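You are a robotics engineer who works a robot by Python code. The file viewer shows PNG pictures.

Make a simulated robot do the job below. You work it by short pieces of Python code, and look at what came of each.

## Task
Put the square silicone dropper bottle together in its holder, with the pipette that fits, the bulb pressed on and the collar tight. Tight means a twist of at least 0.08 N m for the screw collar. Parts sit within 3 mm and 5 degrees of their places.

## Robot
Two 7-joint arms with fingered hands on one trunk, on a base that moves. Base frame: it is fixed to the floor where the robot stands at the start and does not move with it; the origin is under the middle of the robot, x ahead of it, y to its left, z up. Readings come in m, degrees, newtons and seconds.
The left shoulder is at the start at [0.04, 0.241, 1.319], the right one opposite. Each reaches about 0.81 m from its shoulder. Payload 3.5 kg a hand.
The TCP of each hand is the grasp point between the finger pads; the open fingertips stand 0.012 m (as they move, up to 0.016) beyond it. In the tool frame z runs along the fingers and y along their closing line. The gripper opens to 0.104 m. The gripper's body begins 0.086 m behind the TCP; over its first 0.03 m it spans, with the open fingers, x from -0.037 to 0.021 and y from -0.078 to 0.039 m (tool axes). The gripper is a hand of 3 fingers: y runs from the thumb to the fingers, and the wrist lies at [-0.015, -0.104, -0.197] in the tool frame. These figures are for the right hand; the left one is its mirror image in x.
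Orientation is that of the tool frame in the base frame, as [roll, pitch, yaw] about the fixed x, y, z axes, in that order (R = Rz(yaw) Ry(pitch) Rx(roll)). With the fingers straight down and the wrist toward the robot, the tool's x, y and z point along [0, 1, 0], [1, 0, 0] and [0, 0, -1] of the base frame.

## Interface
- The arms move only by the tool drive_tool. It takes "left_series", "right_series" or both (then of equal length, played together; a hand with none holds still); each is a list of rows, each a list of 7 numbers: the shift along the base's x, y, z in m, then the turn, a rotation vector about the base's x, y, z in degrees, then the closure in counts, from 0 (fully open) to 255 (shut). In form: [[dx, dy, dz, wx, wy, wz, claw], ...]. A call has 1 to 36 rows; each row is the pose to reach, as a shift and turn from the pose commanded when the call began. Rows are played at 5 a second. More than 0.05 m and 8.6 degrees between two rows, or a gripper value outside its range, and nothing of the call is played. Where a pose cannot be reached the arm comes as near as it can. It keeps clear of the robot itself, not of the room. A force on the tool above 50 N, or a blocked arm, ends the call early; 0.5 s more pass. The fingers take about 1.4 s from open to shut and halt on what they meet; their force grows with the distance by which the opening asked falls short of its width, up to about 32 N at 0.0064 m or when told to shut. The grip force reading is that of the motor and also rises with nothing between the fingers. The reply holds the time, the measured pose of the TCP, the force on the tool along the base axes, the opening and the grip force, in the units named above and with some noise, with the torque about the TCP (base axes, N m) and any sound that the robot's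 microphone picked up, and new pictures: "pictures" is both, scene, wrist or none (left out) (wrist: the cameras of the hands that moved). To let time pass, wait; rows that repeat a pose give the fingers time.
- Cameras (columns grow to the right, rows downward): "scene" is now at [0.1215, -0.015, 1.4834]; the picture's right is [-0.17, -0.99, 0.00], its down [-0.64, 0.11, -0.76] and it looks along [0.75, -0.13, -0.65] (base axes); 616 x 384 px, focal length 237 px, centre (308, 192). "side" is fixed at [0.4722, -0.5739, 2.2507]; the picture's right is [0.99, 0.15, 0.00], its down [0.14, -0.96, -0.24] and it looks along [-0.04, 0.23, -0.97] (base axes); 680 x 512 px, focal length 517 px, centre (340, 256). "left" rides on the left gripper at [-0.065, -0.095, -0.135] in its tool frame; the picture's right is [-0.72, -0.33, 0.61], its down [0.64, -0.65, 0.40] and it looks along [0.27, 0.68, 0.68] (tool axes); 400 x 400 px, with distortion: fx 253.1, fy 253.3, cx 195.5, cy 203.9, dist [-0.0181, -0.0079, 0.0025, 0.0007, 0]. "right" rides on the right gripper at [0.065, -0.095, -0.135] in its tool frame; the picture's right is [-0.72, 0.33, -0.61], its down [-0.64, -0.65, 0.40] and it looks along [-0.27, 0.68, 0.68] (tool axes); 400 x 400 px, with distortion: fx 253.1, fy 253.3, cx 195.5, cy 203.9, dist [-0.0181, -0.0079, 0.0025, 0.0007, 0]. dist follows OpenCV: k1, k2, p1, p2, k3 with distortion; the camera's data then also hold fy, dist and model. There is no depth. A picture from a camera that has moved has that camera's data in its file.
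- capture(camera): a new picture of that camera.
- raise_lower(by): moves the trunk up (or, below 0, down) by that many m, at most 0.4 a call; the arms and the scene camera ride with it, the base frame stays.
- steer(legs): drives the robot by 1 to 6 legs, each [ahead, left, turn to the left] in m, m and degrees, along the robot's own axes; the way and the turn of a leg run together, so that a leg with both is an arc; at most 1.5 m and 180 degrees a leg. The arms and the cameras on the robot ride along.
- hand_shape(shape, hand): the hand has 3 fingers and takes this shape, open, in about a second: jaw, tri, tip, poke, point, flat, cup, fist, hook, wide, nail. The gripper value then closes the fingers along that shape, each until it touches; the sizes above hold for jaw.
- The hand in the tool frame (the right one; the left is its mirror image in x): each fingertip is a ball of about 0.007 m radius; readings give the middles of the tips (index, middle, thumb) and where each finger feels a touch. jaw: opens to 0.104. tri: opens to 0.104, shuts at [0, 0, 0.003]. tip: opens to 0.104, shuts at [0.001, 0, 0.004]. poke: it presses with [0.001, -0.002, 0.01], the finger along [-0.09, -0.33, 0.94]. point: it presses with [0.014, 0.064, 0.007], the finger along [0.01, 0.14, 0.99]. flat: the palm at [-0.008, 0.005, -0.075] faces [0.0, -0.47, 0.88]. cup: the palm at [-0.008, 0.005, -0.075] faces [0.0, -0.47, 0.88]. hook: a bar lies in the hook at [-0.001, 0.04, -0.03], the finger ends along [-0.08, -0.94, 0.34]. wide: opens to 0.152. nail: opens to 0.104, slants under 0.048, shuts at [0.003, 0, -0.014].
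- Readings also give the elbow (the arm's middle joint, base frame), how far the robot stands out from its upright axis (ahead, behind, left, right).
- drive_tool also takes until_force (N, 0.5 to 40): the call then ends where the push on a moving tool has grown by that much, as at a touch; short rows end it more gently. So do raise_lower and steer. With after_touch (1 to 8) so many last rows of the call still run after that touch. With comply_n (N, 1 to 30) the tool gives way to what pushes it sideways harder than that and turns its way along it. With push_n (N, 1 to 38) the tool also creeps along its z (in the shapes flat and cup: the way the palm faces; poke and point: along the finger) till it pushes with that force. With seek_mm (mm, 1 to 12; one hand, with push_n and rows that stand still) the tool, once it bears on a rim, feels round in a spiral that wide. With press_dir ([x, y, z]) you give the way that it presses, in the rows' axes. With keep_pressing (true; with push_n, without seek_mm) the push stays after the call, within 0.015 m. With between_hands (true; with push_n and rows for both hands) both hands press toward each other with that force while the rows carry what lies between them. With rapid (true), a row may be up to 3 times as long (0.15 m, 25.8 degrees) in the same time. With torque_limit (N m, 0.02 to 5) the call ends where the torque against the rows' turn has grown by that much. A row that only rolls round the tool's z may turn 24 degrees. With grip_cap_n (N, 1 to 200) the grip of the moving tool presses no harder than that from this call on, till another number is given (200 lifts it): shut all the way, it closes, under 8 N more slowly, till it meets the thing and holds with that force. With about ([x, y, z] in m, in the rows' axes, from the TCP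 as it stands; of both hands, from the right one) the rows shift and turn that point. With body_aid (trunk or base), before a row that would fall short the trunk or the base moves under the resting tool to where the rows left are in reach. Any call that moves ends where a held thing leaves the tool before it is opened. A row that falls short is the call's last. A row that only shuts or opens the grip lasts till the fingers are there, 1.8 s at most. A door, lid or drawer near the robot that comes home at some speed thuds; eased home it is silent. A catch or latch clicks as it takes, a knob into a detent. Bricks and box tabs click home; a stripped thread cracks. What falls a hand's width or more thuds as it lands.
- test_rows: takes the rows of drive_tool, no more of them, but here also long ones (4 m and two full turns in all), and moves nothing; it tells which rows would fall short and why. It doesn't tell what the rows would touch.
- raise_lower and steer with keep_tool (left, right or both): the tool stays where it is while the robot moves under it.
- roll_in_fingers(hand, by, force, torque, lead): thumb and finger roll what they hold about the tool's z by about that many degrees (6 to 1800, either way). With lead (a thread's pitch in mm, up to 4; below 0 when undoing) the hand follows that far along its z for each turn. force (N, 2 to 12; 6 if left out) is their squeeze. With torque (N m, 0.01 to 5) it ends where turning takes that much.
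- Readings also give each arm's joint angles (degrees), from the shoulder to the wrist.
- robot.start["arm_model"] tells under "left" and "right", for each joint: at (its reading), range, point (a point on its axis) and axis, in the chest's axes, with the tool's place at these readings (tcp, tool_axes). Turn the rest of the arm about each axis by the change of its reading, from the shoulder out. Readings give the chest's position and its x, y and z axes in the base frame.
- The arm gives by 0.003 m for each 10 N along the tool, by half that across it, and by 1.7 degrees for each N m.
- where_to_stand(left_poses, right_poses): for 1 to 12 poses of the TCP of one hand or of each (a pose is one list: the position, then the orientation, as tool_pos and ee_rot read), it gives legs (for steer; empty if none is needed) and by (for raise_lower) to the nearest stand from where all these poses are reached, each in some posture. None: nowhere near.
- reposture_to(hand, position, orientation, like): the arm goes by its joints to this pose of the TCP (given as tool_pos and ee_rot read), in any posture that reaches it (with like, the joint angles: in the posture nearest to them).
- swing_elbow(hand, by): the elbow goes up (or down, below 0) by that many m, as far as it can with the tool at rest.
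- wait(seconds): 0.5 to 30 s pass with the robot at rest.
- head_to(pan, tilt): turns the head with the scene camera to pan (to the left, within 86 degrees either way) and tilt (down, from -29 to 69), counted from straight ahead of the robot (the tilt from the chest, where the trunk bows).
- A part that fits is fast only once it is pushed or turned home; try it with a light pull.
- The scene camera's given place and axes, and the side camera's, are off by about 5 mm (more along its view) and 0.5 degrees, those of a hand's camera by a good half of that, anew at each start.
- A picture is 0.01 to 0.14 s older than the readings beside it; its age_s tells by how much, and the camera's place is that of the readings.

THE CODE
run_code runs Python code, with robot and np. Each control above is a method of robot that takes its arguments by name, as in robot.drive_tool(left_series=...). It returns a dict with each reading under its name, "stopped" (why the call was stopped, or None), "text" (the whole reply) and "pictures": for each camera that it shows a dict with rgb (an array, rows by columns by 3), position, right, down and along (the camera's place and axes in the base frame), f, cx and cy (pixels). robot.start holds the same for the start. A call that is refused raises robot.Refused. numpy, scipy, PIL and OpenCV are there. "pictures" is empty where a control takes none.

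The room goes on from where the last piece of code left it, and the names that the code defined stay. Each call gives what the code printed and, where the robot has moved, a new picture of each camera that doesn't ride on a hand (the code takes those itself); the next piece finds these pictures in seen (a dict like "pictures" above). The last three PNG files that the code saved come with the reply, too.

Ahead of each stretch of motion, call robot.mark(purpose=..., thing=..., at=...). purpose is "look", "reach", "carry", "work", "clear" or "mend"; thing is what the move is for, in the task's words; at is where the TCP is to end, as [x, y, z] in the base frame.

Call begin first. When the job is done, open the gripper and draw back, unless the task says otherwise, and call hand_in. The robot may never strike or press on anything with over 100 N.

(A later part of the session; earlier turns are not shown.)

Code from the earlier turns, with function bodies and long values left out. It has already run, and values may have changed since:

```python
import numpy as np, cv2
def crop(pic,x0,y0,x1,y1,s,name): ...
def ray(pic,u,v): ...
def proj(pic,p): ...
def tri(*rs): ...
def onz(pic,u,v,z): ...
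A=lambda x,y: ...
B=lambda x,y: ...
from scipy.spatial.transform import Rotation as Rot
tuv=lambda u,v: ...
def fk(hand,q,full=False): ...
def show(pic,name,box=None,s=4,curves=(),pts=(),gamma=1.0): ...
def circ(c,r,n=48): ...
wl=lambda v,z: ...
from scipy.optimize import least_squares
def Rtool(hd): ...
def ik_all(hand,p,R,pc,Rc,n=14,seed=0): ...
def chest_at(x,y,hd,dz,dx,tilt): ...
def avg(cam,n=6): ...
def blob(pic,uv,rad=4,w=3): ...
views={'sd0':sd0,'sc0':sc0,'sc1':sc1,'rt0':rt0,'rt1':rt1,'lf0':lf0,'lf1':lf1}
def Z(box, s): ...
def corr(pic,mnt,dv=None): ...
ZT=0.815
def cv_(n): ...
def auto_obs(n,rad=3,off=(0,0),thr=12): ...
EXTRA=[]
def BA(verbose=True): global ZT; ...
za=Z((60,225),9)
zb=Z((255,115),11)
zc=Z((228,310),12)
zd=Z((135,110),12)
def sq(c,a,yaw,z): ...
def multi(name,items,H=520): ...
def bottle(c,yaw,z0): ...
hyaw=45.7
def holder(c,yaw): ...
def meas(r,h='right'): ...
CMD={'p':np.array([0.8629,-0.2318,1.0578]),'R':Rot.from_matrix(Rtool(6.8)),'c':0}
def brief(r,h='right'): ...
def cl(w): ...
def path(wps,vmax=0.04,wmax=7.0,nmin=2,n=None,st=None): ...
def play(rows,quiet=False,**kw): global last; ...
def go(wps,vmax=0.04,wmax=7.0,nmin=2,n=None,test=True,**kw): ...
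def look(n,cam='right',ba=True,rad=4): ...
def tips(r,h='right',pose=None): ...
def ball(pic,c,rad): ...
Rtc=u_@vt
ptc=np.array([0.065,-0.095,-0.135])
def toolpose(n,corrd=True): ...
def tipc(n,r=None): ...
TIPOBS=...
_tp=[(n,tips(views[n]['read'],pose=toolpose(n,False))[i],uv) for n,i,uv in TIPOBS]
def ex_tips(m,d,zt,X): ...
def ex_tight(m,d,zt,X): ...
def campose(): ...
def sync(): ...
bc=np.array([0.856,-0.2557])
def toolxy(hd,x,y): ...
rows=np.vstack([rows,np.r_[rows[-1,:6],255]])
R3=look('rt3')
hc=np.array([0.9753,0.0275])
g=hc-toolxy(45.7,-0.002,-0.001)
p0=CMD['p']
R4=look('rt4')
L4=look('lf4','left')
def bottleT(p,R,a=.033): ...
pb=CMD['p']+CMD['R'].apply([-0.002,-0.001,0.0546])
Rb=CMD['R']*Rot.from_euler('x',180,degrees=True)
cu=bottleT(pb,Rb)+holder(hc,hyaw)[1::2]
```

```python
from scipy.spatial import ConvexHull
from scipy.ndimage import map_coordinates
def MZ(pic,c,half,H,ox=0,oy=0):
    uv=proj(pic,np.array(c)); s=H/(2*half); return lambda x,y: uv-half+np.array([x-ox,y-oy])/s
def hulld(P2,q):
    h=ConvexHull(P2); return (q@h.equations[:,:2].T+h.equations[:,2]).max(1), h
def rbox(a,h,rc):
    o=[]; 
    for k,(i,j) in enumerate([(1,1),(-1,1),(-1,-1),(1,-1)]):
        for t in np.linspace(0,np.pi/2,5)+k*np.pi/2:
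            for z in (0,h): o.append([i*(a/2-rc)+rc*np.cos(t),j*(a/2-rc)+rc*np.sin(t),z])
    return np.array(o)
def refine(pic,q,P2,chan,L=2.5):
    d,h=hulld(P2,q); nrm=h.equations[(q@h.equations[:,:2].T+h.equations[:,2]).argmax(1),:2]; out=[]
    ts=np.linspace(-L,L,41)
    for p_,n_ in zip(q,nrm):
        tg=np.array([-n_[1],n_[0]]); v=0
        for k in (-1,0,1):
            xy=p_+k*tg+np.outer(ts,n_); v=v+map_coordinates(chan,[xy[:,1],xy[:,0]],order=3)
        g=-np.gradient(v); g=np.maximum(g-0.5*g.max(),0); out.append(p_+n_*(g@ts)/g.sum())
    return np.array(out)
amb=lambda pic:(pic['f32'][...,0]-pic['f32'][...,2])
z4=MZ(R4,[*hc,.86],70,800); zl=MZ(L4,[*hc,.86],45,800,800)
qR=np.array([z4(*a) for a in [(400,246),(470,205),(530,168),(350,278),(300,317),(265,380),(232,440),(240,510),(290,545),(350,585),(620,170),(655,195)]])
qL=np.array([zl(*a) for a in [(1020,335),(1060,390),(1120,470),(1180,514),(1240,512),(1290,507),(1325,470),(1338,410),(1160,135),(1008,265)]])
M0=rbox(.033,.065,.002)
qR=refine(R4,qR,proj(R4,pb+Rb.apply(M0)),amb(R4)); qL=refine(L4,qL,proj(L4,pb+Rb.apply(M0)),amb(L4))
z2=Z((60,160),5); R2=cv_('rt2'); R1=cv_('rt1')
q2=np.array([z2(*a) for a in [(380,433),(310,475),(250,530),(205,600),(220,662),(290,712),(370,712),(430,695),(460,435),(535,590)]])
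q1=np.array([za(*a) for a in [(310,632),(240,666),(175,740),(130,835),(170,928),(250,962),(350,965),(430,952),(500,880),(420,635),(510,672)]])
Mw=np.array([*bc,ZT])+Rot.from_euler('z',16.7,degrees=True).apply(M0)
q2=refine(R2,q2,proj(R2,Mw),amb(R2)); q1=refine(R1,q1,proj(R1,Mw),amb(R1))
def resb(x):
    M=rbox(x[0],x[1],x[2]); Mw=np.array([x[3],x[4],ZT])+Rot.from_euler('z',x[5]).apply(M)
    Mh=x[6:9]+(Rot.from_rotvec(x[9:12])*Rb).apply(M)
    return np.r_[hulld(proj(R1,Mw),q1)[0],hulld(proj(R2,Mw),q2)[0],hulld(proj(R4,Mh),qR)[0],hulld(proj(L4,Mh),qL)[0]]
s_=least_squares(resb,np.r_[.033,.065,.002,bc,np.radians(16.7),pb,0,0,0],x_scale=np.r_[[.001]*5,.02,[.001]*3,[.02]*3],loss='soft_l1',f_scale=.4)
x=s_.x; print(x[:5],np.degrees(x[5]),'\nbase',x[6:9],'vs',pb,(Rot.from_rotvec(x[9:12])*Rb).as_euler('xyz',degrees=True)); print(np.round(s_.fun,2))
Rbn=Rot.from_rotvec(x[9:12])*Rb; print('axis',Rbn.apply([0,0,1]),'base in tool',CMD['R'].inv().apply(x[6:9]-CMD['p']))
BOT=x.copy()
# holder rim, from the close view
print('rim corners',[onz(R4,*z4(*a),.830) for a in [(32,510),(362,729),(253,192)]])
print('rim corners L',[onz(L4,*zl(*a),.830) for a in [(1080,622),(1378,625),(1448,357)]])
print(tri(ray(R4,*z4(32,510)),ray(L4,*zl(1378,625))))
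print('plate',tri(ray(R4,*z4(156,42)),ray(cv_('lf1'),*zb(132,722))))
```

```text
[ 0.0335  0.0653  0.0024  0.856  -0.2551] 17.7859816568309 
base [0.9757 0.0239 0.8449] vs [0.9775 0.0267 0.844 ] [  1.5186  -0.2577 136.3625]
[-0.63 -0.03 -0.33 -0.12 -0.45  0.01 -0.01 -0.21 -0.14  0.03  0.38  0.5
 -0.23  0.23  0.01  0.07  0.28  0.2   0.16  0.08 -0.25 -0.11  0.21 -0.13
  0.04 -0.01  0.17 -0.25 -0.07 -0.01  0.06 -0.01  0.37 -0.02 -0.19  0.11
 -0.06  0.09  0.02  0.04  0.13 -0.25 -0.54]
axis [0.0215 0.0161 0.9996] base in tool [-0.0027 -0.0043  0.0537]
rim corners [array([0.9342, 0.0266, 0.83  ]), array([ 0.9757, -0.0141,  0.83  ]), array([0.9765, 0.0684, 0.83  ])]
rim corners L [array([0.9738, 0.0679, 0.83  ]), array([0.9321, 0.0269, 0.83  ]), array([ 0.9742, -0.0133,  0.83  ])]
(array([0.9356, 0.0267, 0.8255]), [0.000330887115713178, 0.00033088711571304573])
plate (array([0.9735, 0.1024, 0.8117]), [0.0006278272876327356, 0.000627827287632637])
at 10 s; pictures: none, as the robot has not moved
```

```python
hc=np.array([0.976,0.0274])
HELD={'p':CMD['R'].inv().apply(BOT[6:9]-CMD['p']),'R':CMD['R'].inv()*Rbn}
def tool_for(pobj,Robj):
    R=Robj*HELD['R'].inv(); return np.array(pobj)-R.apply(HELD['p']),R
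def held_now(): return CMD['p']+CMD['R'].apply(HELD['p']),(CMD['R']*HELD['R']).as_euler('xyz',degrees=True)
Rg=Rot.from_euler('z',135.7,degrees=True)
p,R=tool_for([*hc,0.832],Rg)
r=go([(p,R,255)],n=3)
sync(); print(held_now())
```

```text
clock: 11.3
right_tool_pos: [0.9737, 0.0324, 0.8861]
right_ee_rot: [178.1, 0.2, 134.9]
right_force: [1.3, 0.0, -0.3]
right_ft_torque: [0.01, -0.02, 0.0]
right_gripper_width: 0.0304
right_finger_force: 11.7
right_shape: jaw
right_fingertips: [[0.0045, 0.0213, 0.0041], [-0.0109, 0.0221, 0.0045], [0.0004, -0.0247, 0.0035]]
right_touch: [[0.0056, 0.0166, 0.0038], [-0.0113, 0.017, 0.0039], [0.0006, -0.02, 0.003]]
right_joint angles: [50.6, -1.6, -45.2, 45.2, 36.1, -45.7, -8.9]
right_elbow: [0.6835, -0.2143, 1.1281]
right joints allow a turn about the tool's z of: [70.0, -20.0]
meas-cmd mm [-2.   0.9  0.3] deg [0.33 0.04 0.27] cmd [0.9757 0.0315 0.8858]
sync d mm [0.2 0.6 0. ] [ 0.25 -0.    0.39] -> [0.976  0.0321 0.8858] [178.13   0.28 135.02]
(array([0.9763, 0.0282, 0.832 ]), array([ -0.179 ,  -0.1715, 136.0874]))
at 11 s; pictures: scene, side
```

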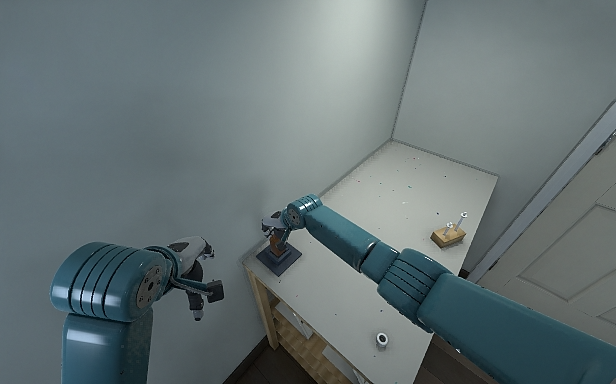

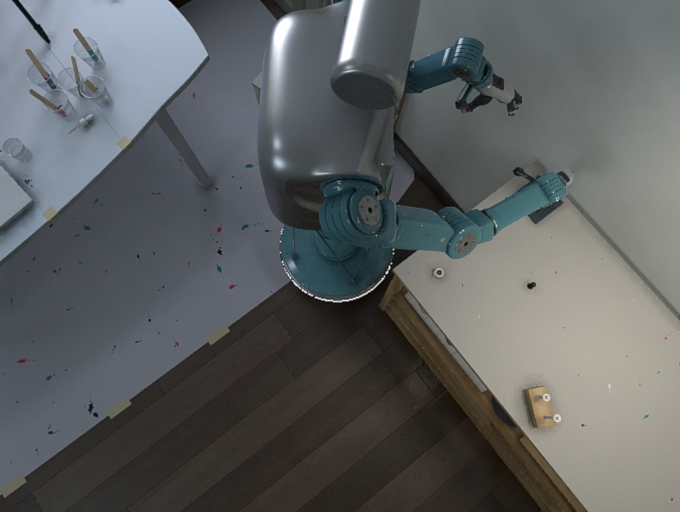

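```python
d=np.array([-0.0003,-0.0006,0])
rows=[[*(d*min(1,(i+1)/2)+[0,0,-0.004*(i+1)]),0,0,0,255] for i in range(7)]
r=play(rows,until_force=4)
sync(); print(held_now())
R5=look('rt5',ba=False); L5=look('lf5','left',ba=False)
cu=bottleT(np.array([*hc,.808]),Rg,.0335)+holder(hc,hyaw)[1::2]
multi('a.png',[(R5,[*hc,.845],70,cu,.6),(L5,[*hc,.845],45,cu,.6)],H=800)
```

```text
clock: 13.4
right_tool_pos: [0.9744, 0.0321, 0.8631]
right_ee_rot: [178.1, 0.2, 134.9]
right_force: [0.3, 0.3, 0.9]
right_ft_torque: [-0.05, 0.03, 0.01]
right_gripper_width: 0.0303
right_finger_force: 12.4
right_shape: jaw
right_fingertips: [[0.0045, 0.0213, 0.0041], [-0.0109, 0.0221, 0.0045], [-0.0004, -0.0234, 0.003]]
right_touch: [[0.0049, 0.0172, 0.0047], [-0.0109, 0.0176, 0.004], [0.0003, -0.0184, 0.0034]]
right_joint angles: [53.6, -1.7, -55.2, 37.7, 44.9, -38.5, -8.5]
right_elbow: [0.6896, -0.2102, 1.1436]
right joints allow a turn about the tool's z of: [60.0, 0.0]
stopped in row 7 (right hand): the force on the tool changed by as much as was asked; the commanded pose now lies on the row's line, as far along as the tool got
STOPPED: stopped in row 7 (right hand): the force on the tool changed by as much as was asked; the commanded pose now lies on the row's line, as far along as the tool got
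meas-cmd mm [0. 0. 0.] deg [ 0.08  0.04 -0.12] cmd [0.9744 0.0321 0.8631]
sync d mm [ 0.8 -0.1  0.7] [-0.    0.07 -0.16] -> [0.9752 0.032  0.8638] [178.18   0.24 134.86]
(array([0.9754, 0.0282, 0.81  ]), array([ -0.1272,  -0.2187, 135.9258]))
rt5 specks 2
lf5 specks 1
at 13 s; pictures: scene, side, a.png
```

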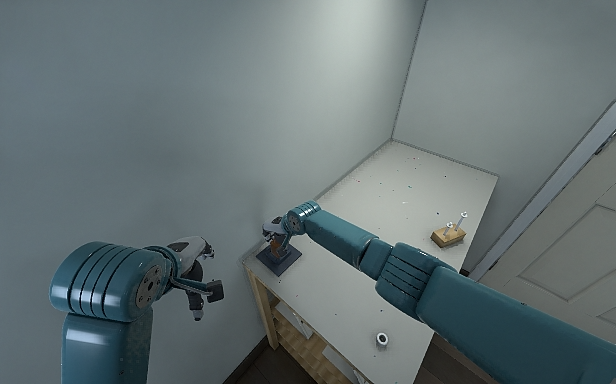

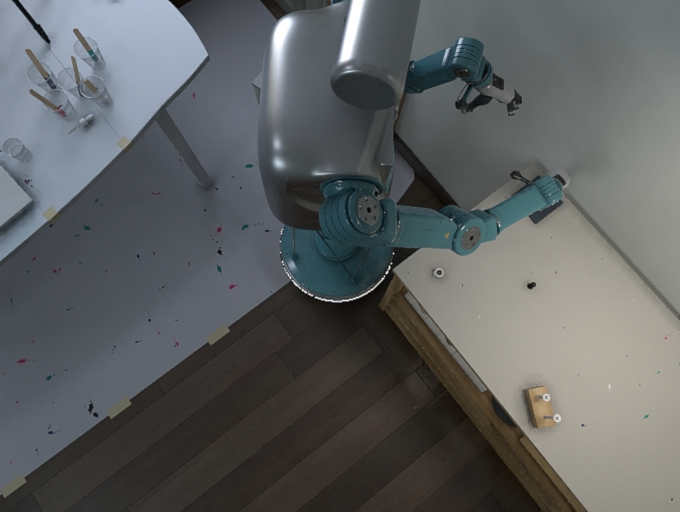

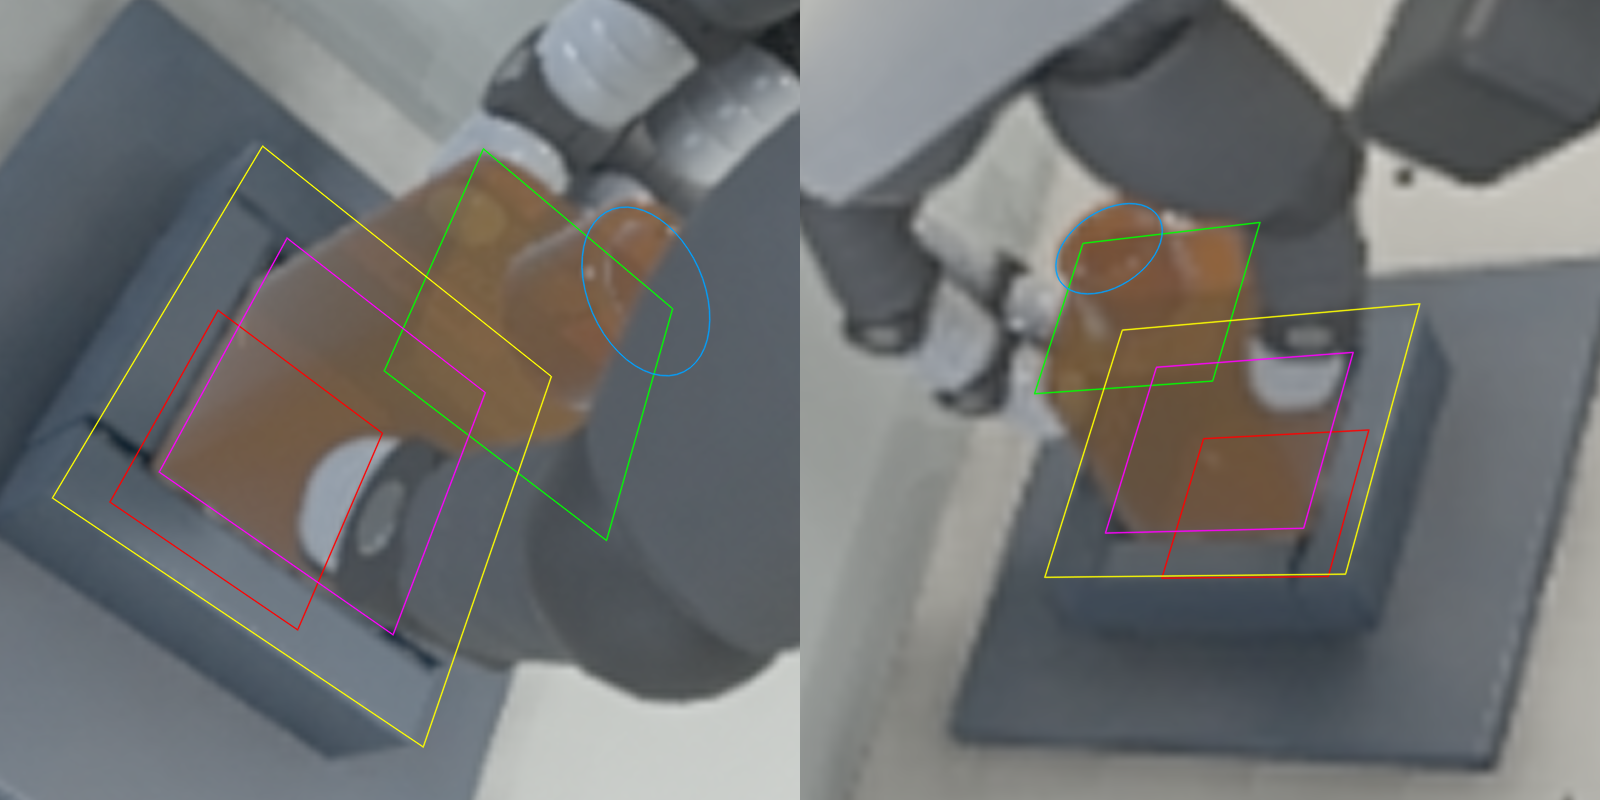

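```python
p0=CMD['p'].copy()
robot.mark(purpose='clear',thing='square bottle',at=[p0[0]-0.004,p0[1]-0.01,0.935])
CMD['c']=cl(0.056)
rows=path([([p0[0],p0[1],0.905],None,cl(0.056)),([p0[0]-0.004,p0[1]-0.01,0.935],38,cl(0.056))],vmax=0.03)
rows=np.vstack([[0,0,0,0,0,0,cl(0.056)],rows])
r=play(rows)
sync()
R6=look('rt6',ba=False); L6=look('lf6','left',ba=False)
cu=bottleT(np.array([*hc,.808]),Rg,.0335)+holder(hc,hyaw)[1::2]
multi('a.png',[(R6,[*hc,.86],60,cu,.6),(L6,[*hc,.86],40,cu,.6)],H=800)
multi('b.png',[(R6,[*hc,.885],25,[],.6),(L6,[*hc,.885],16,[],.6)],H=800)
```

```text
clock: 16.0
right_tool_pos: [0.9718, 0.0215, 0.9345]
right_ee_rot: [-180.0, 0.3, 128.0]
right_force: [-0.8, -0.4, 0.2]
right_ft_torque: [-0.01, -0.01, 0.02]
right_gripper_width: 0.0546
right_finger_force: 0.0
right_shape: jaw
right_fingertips: [[0.0056, 0.0356, 0.0047], [-0.0109, 0.036, 0.0039], [0.0004, -0.0361, 0.0028]]
right_joint angles: [53.9, 5.5, -54.1, 60.7, 34.1, -56.2, 11.9]
right_elbow: [0.6966, -0.2486, 1.1406]
right joints allow a turn about the tool's z of: [70.0, -40.0]
meas-cmd mm [ 0.6 -0.5 -0.5] deg [-0.24 -0.18  0.  ] cmd [0.9712 0.022  0.935 ]
sync d mm [ 1.4 -2.3  0.4] [-0.21 -0.14 -0.08] -> [0.9726 0.0197 0.9354] [-179.98    0.25  127.92]
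rt6 specks 3
lf6 specks 4
at 16 s; pictures: scene, side, a.png, b.png
```

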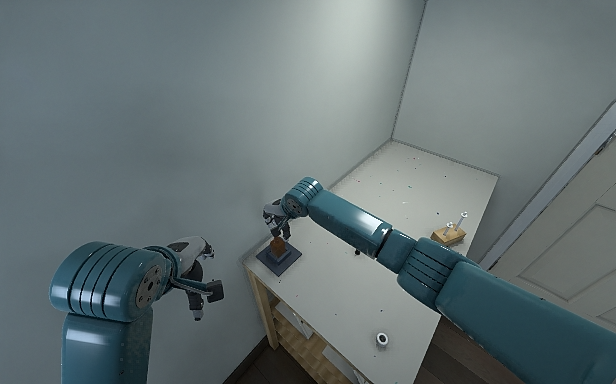

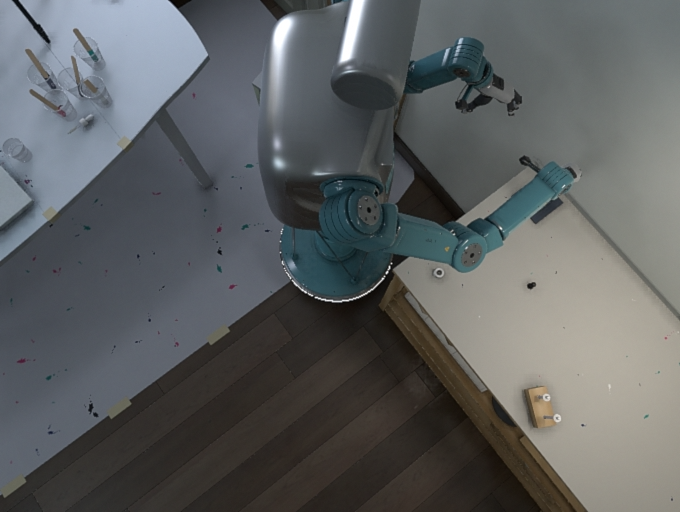

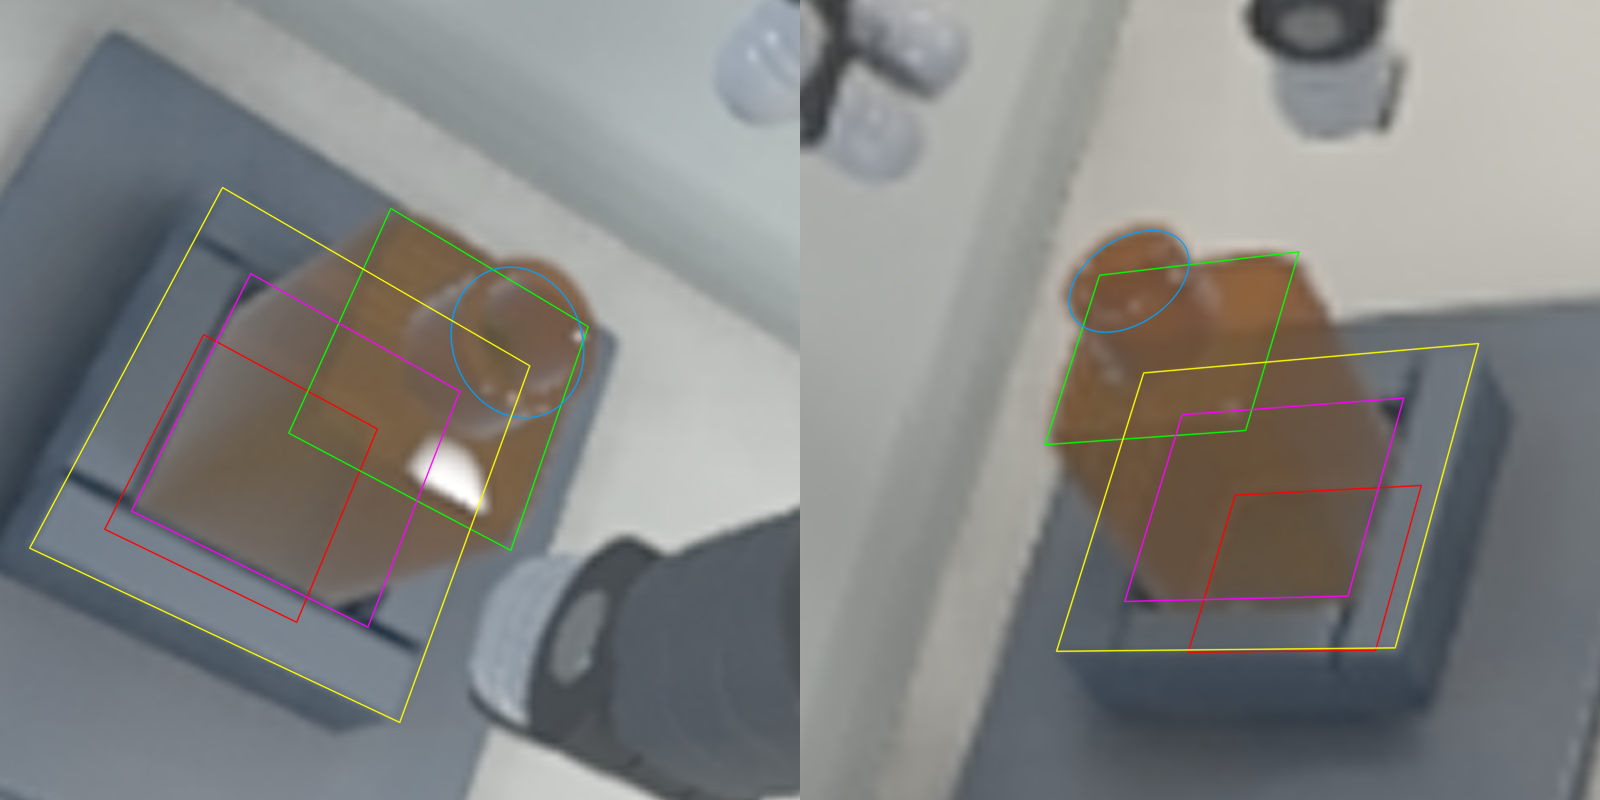

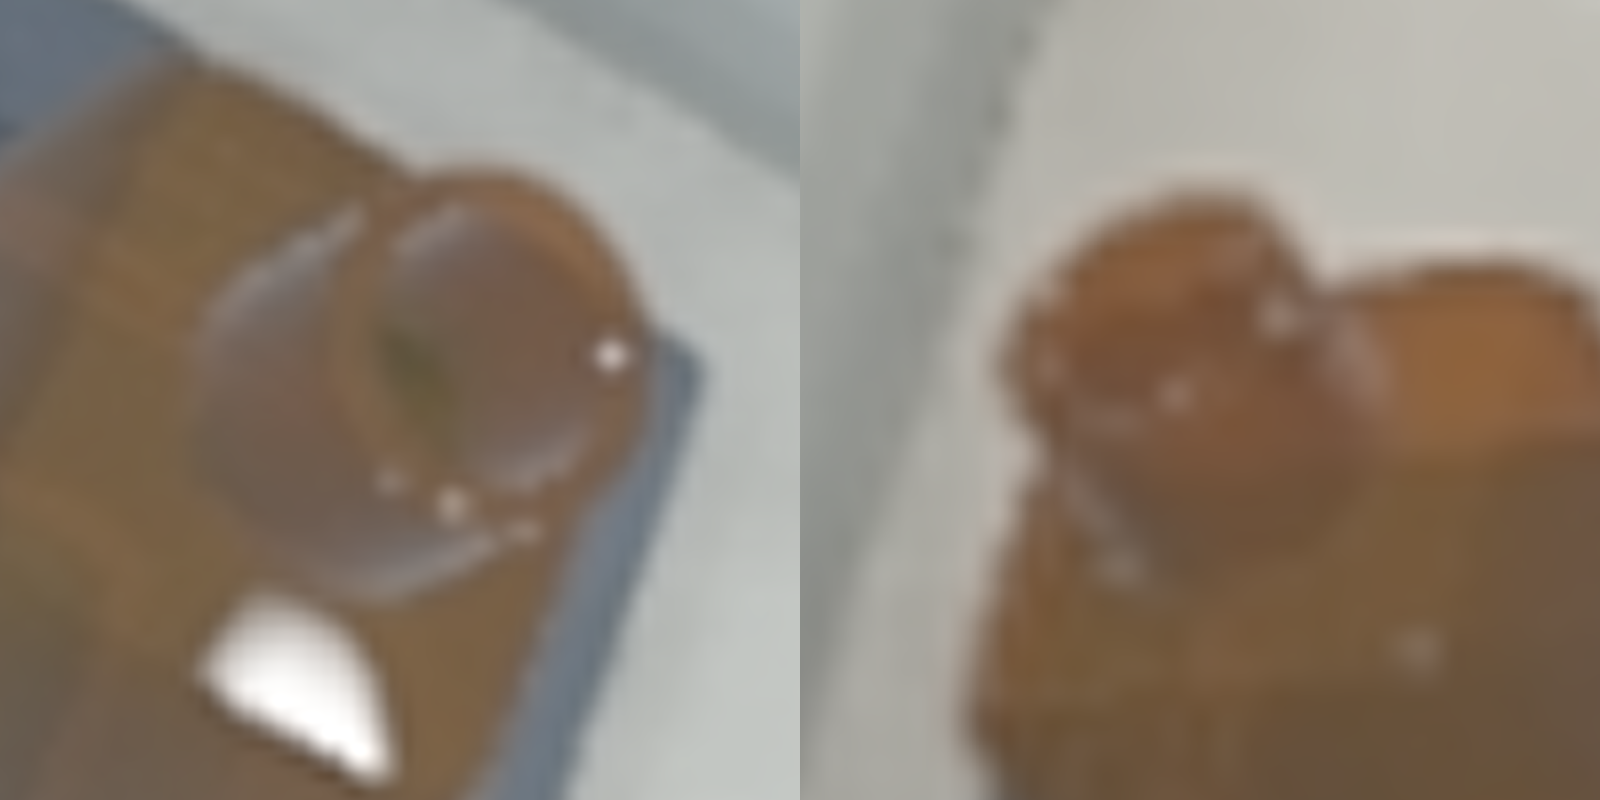

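```python
z6=MZ(R6,[*hc,.885],25,800); zl6=MZ(L6,[*hc,.885],16,800,800)
NECKOBS={'rt6':z6(492,347),'lf6':zl6(1145,308)}
print('neck',tri(ray(R6,*NECKOBS['rt6']),ray(L6,*NECKOBS['lf6'])),[onz(R6,*NECKOBS['rt6'],z) for z in (.892,.894,.896)])
R1=cv_('rt1');S0=cv_('sd0')
pS=tri(ray(R1,*zc(636,345)),ray(S0,*B(666,989)))[0]; pL=tri(ray(R1,*zc(992,410)),ray(S0,*B(708,1072)))[0]; print(pS,pL)
robot.mark(purpose='reach',thing='short pipette',at=[pS[0],pS[1],0.894])
r=go([([0.965,-0.12,0.955],25,cl(0.05)),([0.975,-0.42,0.96],-2,cl(0.04)),([pS[0]-0.004,pS[1]+0.006,0.94],-10,cl(0.036))],vmax=0.045)
sync()
R7=look('rt7',ba='v')
show(R7,'a.png',s=2.5,pts=[pS,pL])
multi('b.png',[(R7,pS+[0.004,-0.01,-0.012],60,[],1.0)],H=1080)
```

```text
neck (array([0.9758, 0.0276, 0.8947]), [0.00020350829041225368, 0.00020350829041234538]) [array([0.9778, 0.0279, 0.892 ]), array([0.9765, 0.0278, 0.894 ]), array([0.9751, 0.0276, 0.896 ])]
[ 1.0008 -0.5358  0.8874] [ 1.019  -0.5824  0.9137]
clock: 19.9
right_tool_pos: [0.9929, -0.5275, 0.9389]
right_ee_rot: [-179.7, -0.2, 80.1]
right_force: [-0.3, 0.4, -0.5]
right_ft_torque: [0.01, 0.0, 0.02]
right_gripper_width: 0.0363
right_finger_force: 0.2
right_shape: jaw
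right_fingertips: [[0.0059, 0.0248, 0.0033], [-0.0103, 0.0243, 0.0042], [0.0006, -0.026, 0.0034]]
right_joint angles: [39.4, 51.9, -28.2, 57.1, 52.6, -48.7, 8.2]
right_elbow: [0.6139, -0.4851, 1.1764]
right joints allow a turn about the tool's z of: [80.0, -30.0]
meas-cmd mm [-3.9  2.3 -1.1] deg [0.25 0.26 0.1 ] cmd [ 0.9968 -0.5298  0.94  ]
sync d mm [-3.5  1.7 -0.6] [0.31 0.2  0.13] -> [ 0.9934 -0.5281  0.9394] [-179.75   -0.27   80.13]
rt7 specks 8
side [ 2.   0.5 -0.9] [-0.12  0.13  0.03] sd [3.6 4.  2.6]
scene [ 2.2  1.9 11.4] [-0.56  0.33  0.2 ] sd [1.7 1.7 1.3]
right [ 0.3 -0.5 -1.7] [-0.24  0.02 -0.17] sd [0.5 0.5 1. ]
left [-1.5 -2.   0.7] [0.32 0.26 0.2 ] sd [1.6 1.1 1.6]
zt 0.8015 0.0010861483374417615
lf0 8 med 0.22 bad [] dv [-0.1 -0.2  0.1] [-0.04  0.   -0.05]
lf1 5 med 0.11 bad [] dv [ 0.   0.1 -0. ] [0.01 0.   0.01]
lf4 4 med 0.13 bad [] dv [ 0.   0.1 -0. ] [ 0.01 -0.    0.02]
lf5 1 med 0.06 bad [] dv [0. 0. 0.] [ 0. -0.  0.]
lf6 4 med 0.1 bad [] dv [ 0.  0. -0.] [0.01 0.   0.01]
rt0 14 med 0.24 bad [] dv [-0. -0. -0.] [-0.01  0.01  0.01]
rt1 10 med 0.23 bad [] dv [-0.   0.3 -0. ] [0.05 0.   0.03]
rt2 9 med 0.21 bad [] dv [0.2 0.1 0.3] [ 0.   -0.06  0.  ]
rt3 7 med 0.3 bad [] dv [ 0.  -0.3 -0.1] [-0.03  0.02 -0.04]
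rt4 2 med 0.15 bad [] dv [ 0.   0.1 -0. ] [0.01 0.   0.01]
rt5 2 med 0.22 bad [] dv [-0. -0.  0.] [-0.   -0.01  0.  ]
rt6 3 med 0.28 bad [] dv [-0.1 -0.  -0. ] [-0.01  0.01 -0.01]
rt7 8 med 0.2 bad [] dv [-0.1 -0.1 -0.1] [-0.    0.03 -0.01]
sc0 20 med 0.3 bad [] dv [ 0.   0.1 -0. ] [0.03 0.   0.03]
sc1 15 med 0.19 bad [] dv [-0.  -0.1  0. ] [-0.02  0.   -0.02]
sc4 16 med 0.17 bad [] dv [ 0. -0.  0.] [-0.01 -0.01 -0.01]
sd0 23 med 0.11 bad [] dv [ 0. -0.  0.] [-0. -0. -0.]
a.png box 0 0 400 400 s 2.5
at 20 s; pictures: scene, side, a.png, b.png
```

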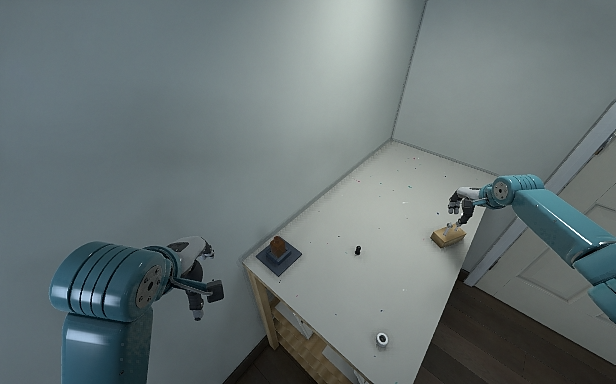

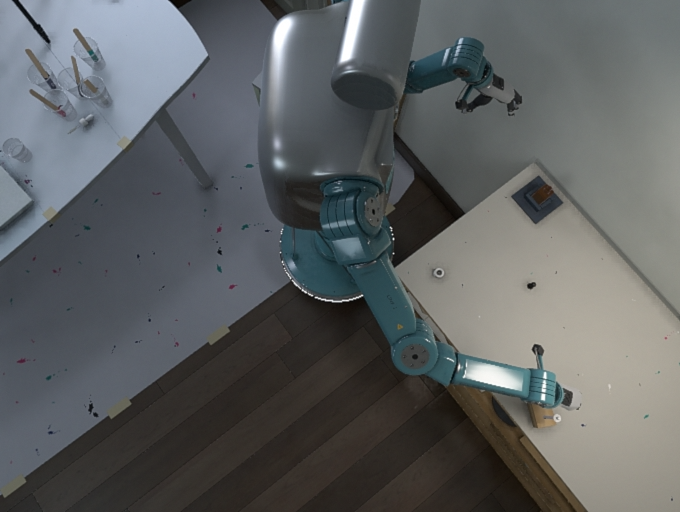

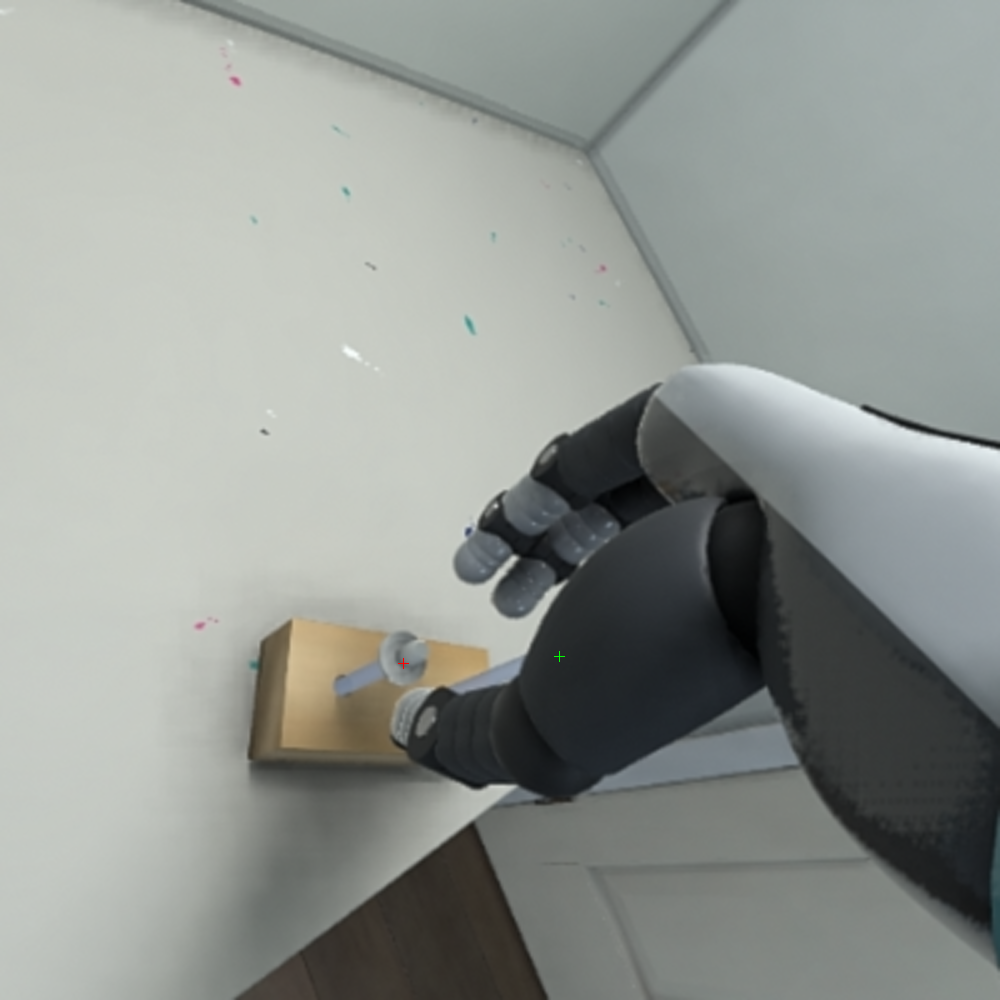

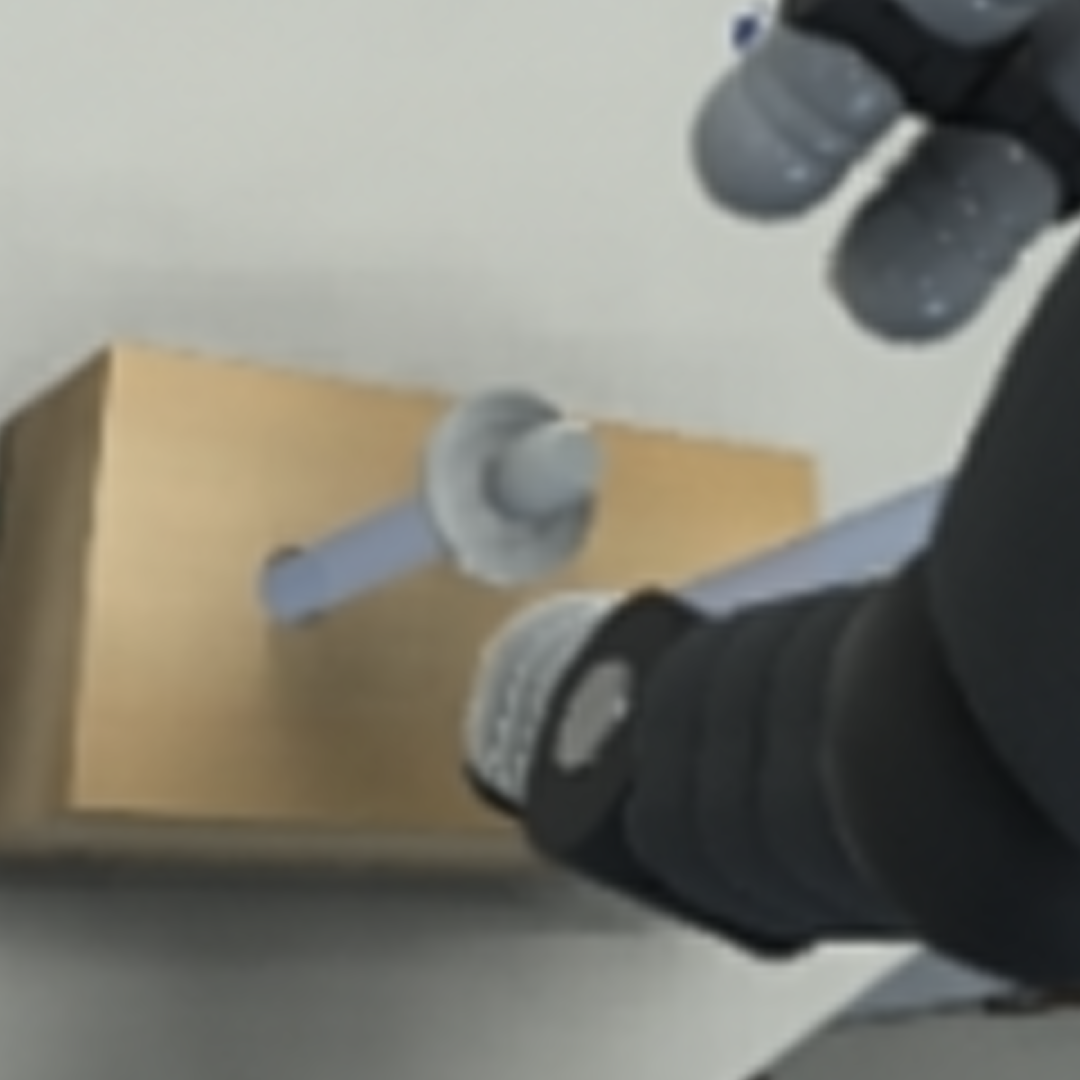

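```python
z7=MZ(R7,pS+[0.004,-0.01,-0.012],60,1080)
R7=cv_('rt7');R1=cv_('rt1');S0=cv_('sd0')
fl=tri(ray(R7,*z7(517,486)),ray(R1,*zc(634,345)),ray(S0,*B(666,989))); print('flange',fl)
tp=tri(ray(R7,*z7(569,455)),ray(R1,*zc(697,338))); print('top',tp)
ho=tri(ray(R7,*z7(295,588)),ray(R1,*zc(380,358))); print('hole',ho)
pF=fl[0]
cu=[circ(pF,.0095),circ(pF-[0,0,.002],.0095),circ(pF,.004),circ(pF+[0,0,.011],.004),circ(ho[0],.004)]
multi('a.png',[(R7,pF-[0,0,.015],25,cu,1),(R1,pF-[0,0,.015],20,cu,1)],H=800)
```

```text
flange (array([ 1.0033, -0.5365,  0.8861]), [0.00033239571872635906, 0.00036940383854031886, 5.0638311533799814e-05])
top (array([ 1.0028, -0.5351,  0.8981]), [0.00020677543138660138, 0.00020677543138639668])
hole (array([ 1.0035, -0.5368,  0.8376]), [0.0004612404924134716, 0.0004612404924134242])
at 20 s; pictures: a.png
```

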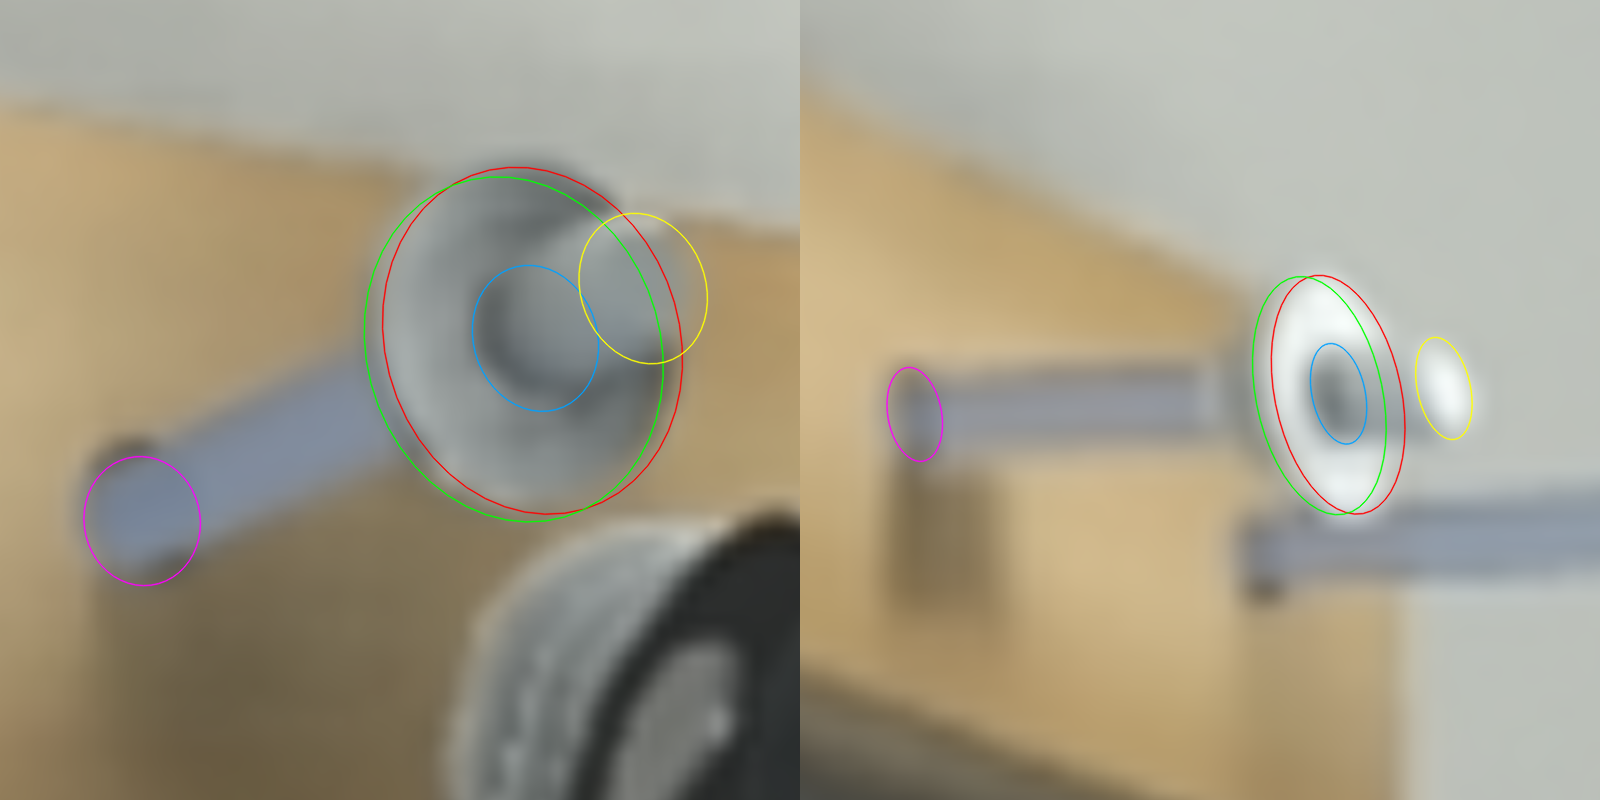

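```python
pF=np.array([1.0033,-0.5362,0.886])
g=pF[:2]-toolxy(-10,-0.002,0.001)
robot.mark(purpose='reach',thing='short pipette',at=[*g,0.897])
r=go([([g[0]-.001,g[1]+.001,0.915],-10,cl(0.026)),([*g,0.8972],-10,cl(0.022))],vmax=0.015)
sync()
R8=look('rt8',ba=False)
print('flange in tool',CMD['R'].inv().apply(pF-CMD['p']))
cu=[circ(pF,.0097),circ(pF,.004),circ(pF+[0,0,.0105],.004)]+tipc('rt8')
multi('a.png',[(R8,pF,45,cu,.8),(R8,pF,45,[],.8)],H=800)
```

```text
clock: 21.2
right_tool_pos: [1.0029, -0.5335, 0.8969]
right_ee_rot: [179.8, 0.4, 80.0]
right_force: [0.2, -0.1, 0.0]
right_ft_torque: [-0.03, -0.03, -0.03]
right_gripper_width: 0.0229
right_finger_force: 0.1
right_shape: jaw
right_fingertips: [[0.0062, 0.0152, 0.0034], [-0.0107, 0.0183, 0.0041], [0.0, -0.0162, 0.0025]]
right_joint angles: [42.9, 45.4, -28.8, 42.4, 53.9, -41.2, -1.2]
right_elbow: [0.6357, -0.4574, 1.1637]
right joints allow a turn about the tool's z of: [60.0, 0.0]
meas-cmd mm [ 0.2  0.6 -0.3] deg [-0.43 -0.13  0.  ] cmd [ 1.0027 -0.5341  0.8972]
sync d mm [ 1.2 -0.8  0.3] [-0.17 -0.23  0.06] -> [ 1.0039 -0.5348  0.8975] [179.74   0.13  80.06]
rt8 specks 7
flange in tool [-0.0014 -0.0004  0.0115]
at 21 s; pictures: scene, side, a.png
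```

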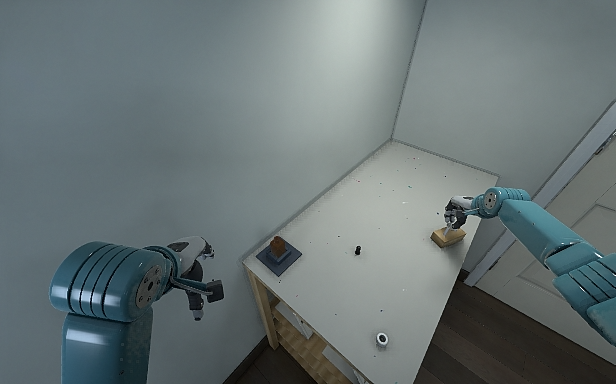

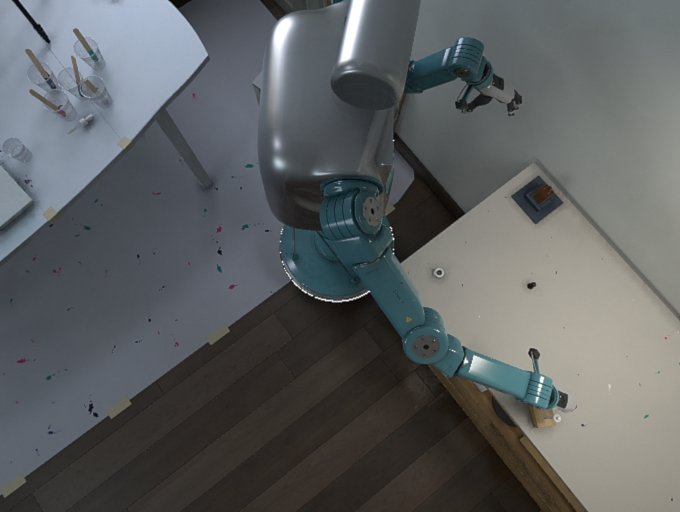

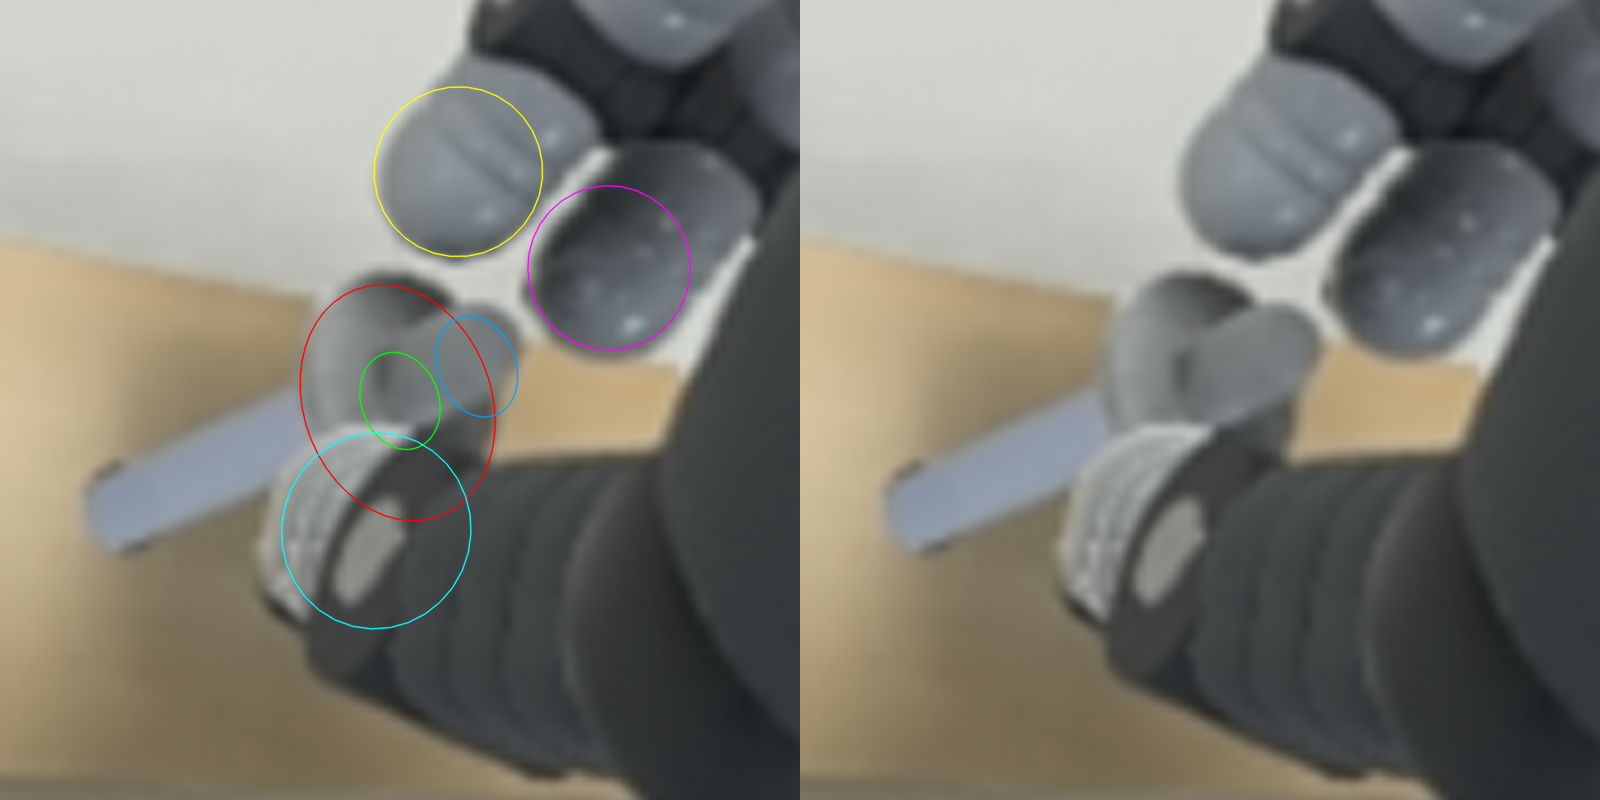

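```python
r=play([[0,0,0,0,0,0,255]],grip_cap_n=6)
sync()
R9=look('rt9',ba=False)
cu=[circ(pF,.0097),circ(pF,.004),circ(pF+[0,0,.0105],.004)]+tipc('rt9')
multi('a.png',[(R9,pF,45,cu,.8),(R9,pF,45,[],.8)],H=800)
```

```text
clock: 23.0
right_tool_pos: [1.0029, -0.5336, 0.897]
right_ee_rot: [179.6, 0.2, 80.0]
right_force: [0.0, 0.6, -0.5]
right_mean force: [-0.02, -0.16, -0.03]
right_ft_torque: [0.0, -0.04, -0.01]
right_gripper_width: 0.0
right_finger_force: 6.3
right_shape: jaw
right_fingertips: [[0.0056, 0.004, 0.0043], [-0.0108, 0.0031, 0.0042], [0.0001, -0.0078, 0.0035]]
right_touch: [[0.001, 0.002, 0.0033], [-0.0067, 0.002, 0.0038], [-0.0011, -0.0016, 0.0032]]
right_joint angles: [42.9, 45.4, -28.8, 42.5, 53.9, -41.2, -1.1]
right_elbow: [0.6357, -0.4574, 1.1637]
right joints allow a turn about the tool's z of: [60.0, 0.0]
meas-cmd mm [-1.   1.2 -0.5] deg [-0.09 -0.13 -0.06] cmd [ 1.0039 -0.5348  0.8975]
sync d mm [-0.  -0.2  0. ] [-0.03  0.01 -0.01] -> [ 1.0039 -0.535   0.8975] [179.74   0.16  80.04]
rt9 specks 7
at 23 s; pictures: scene, side, a.png
```

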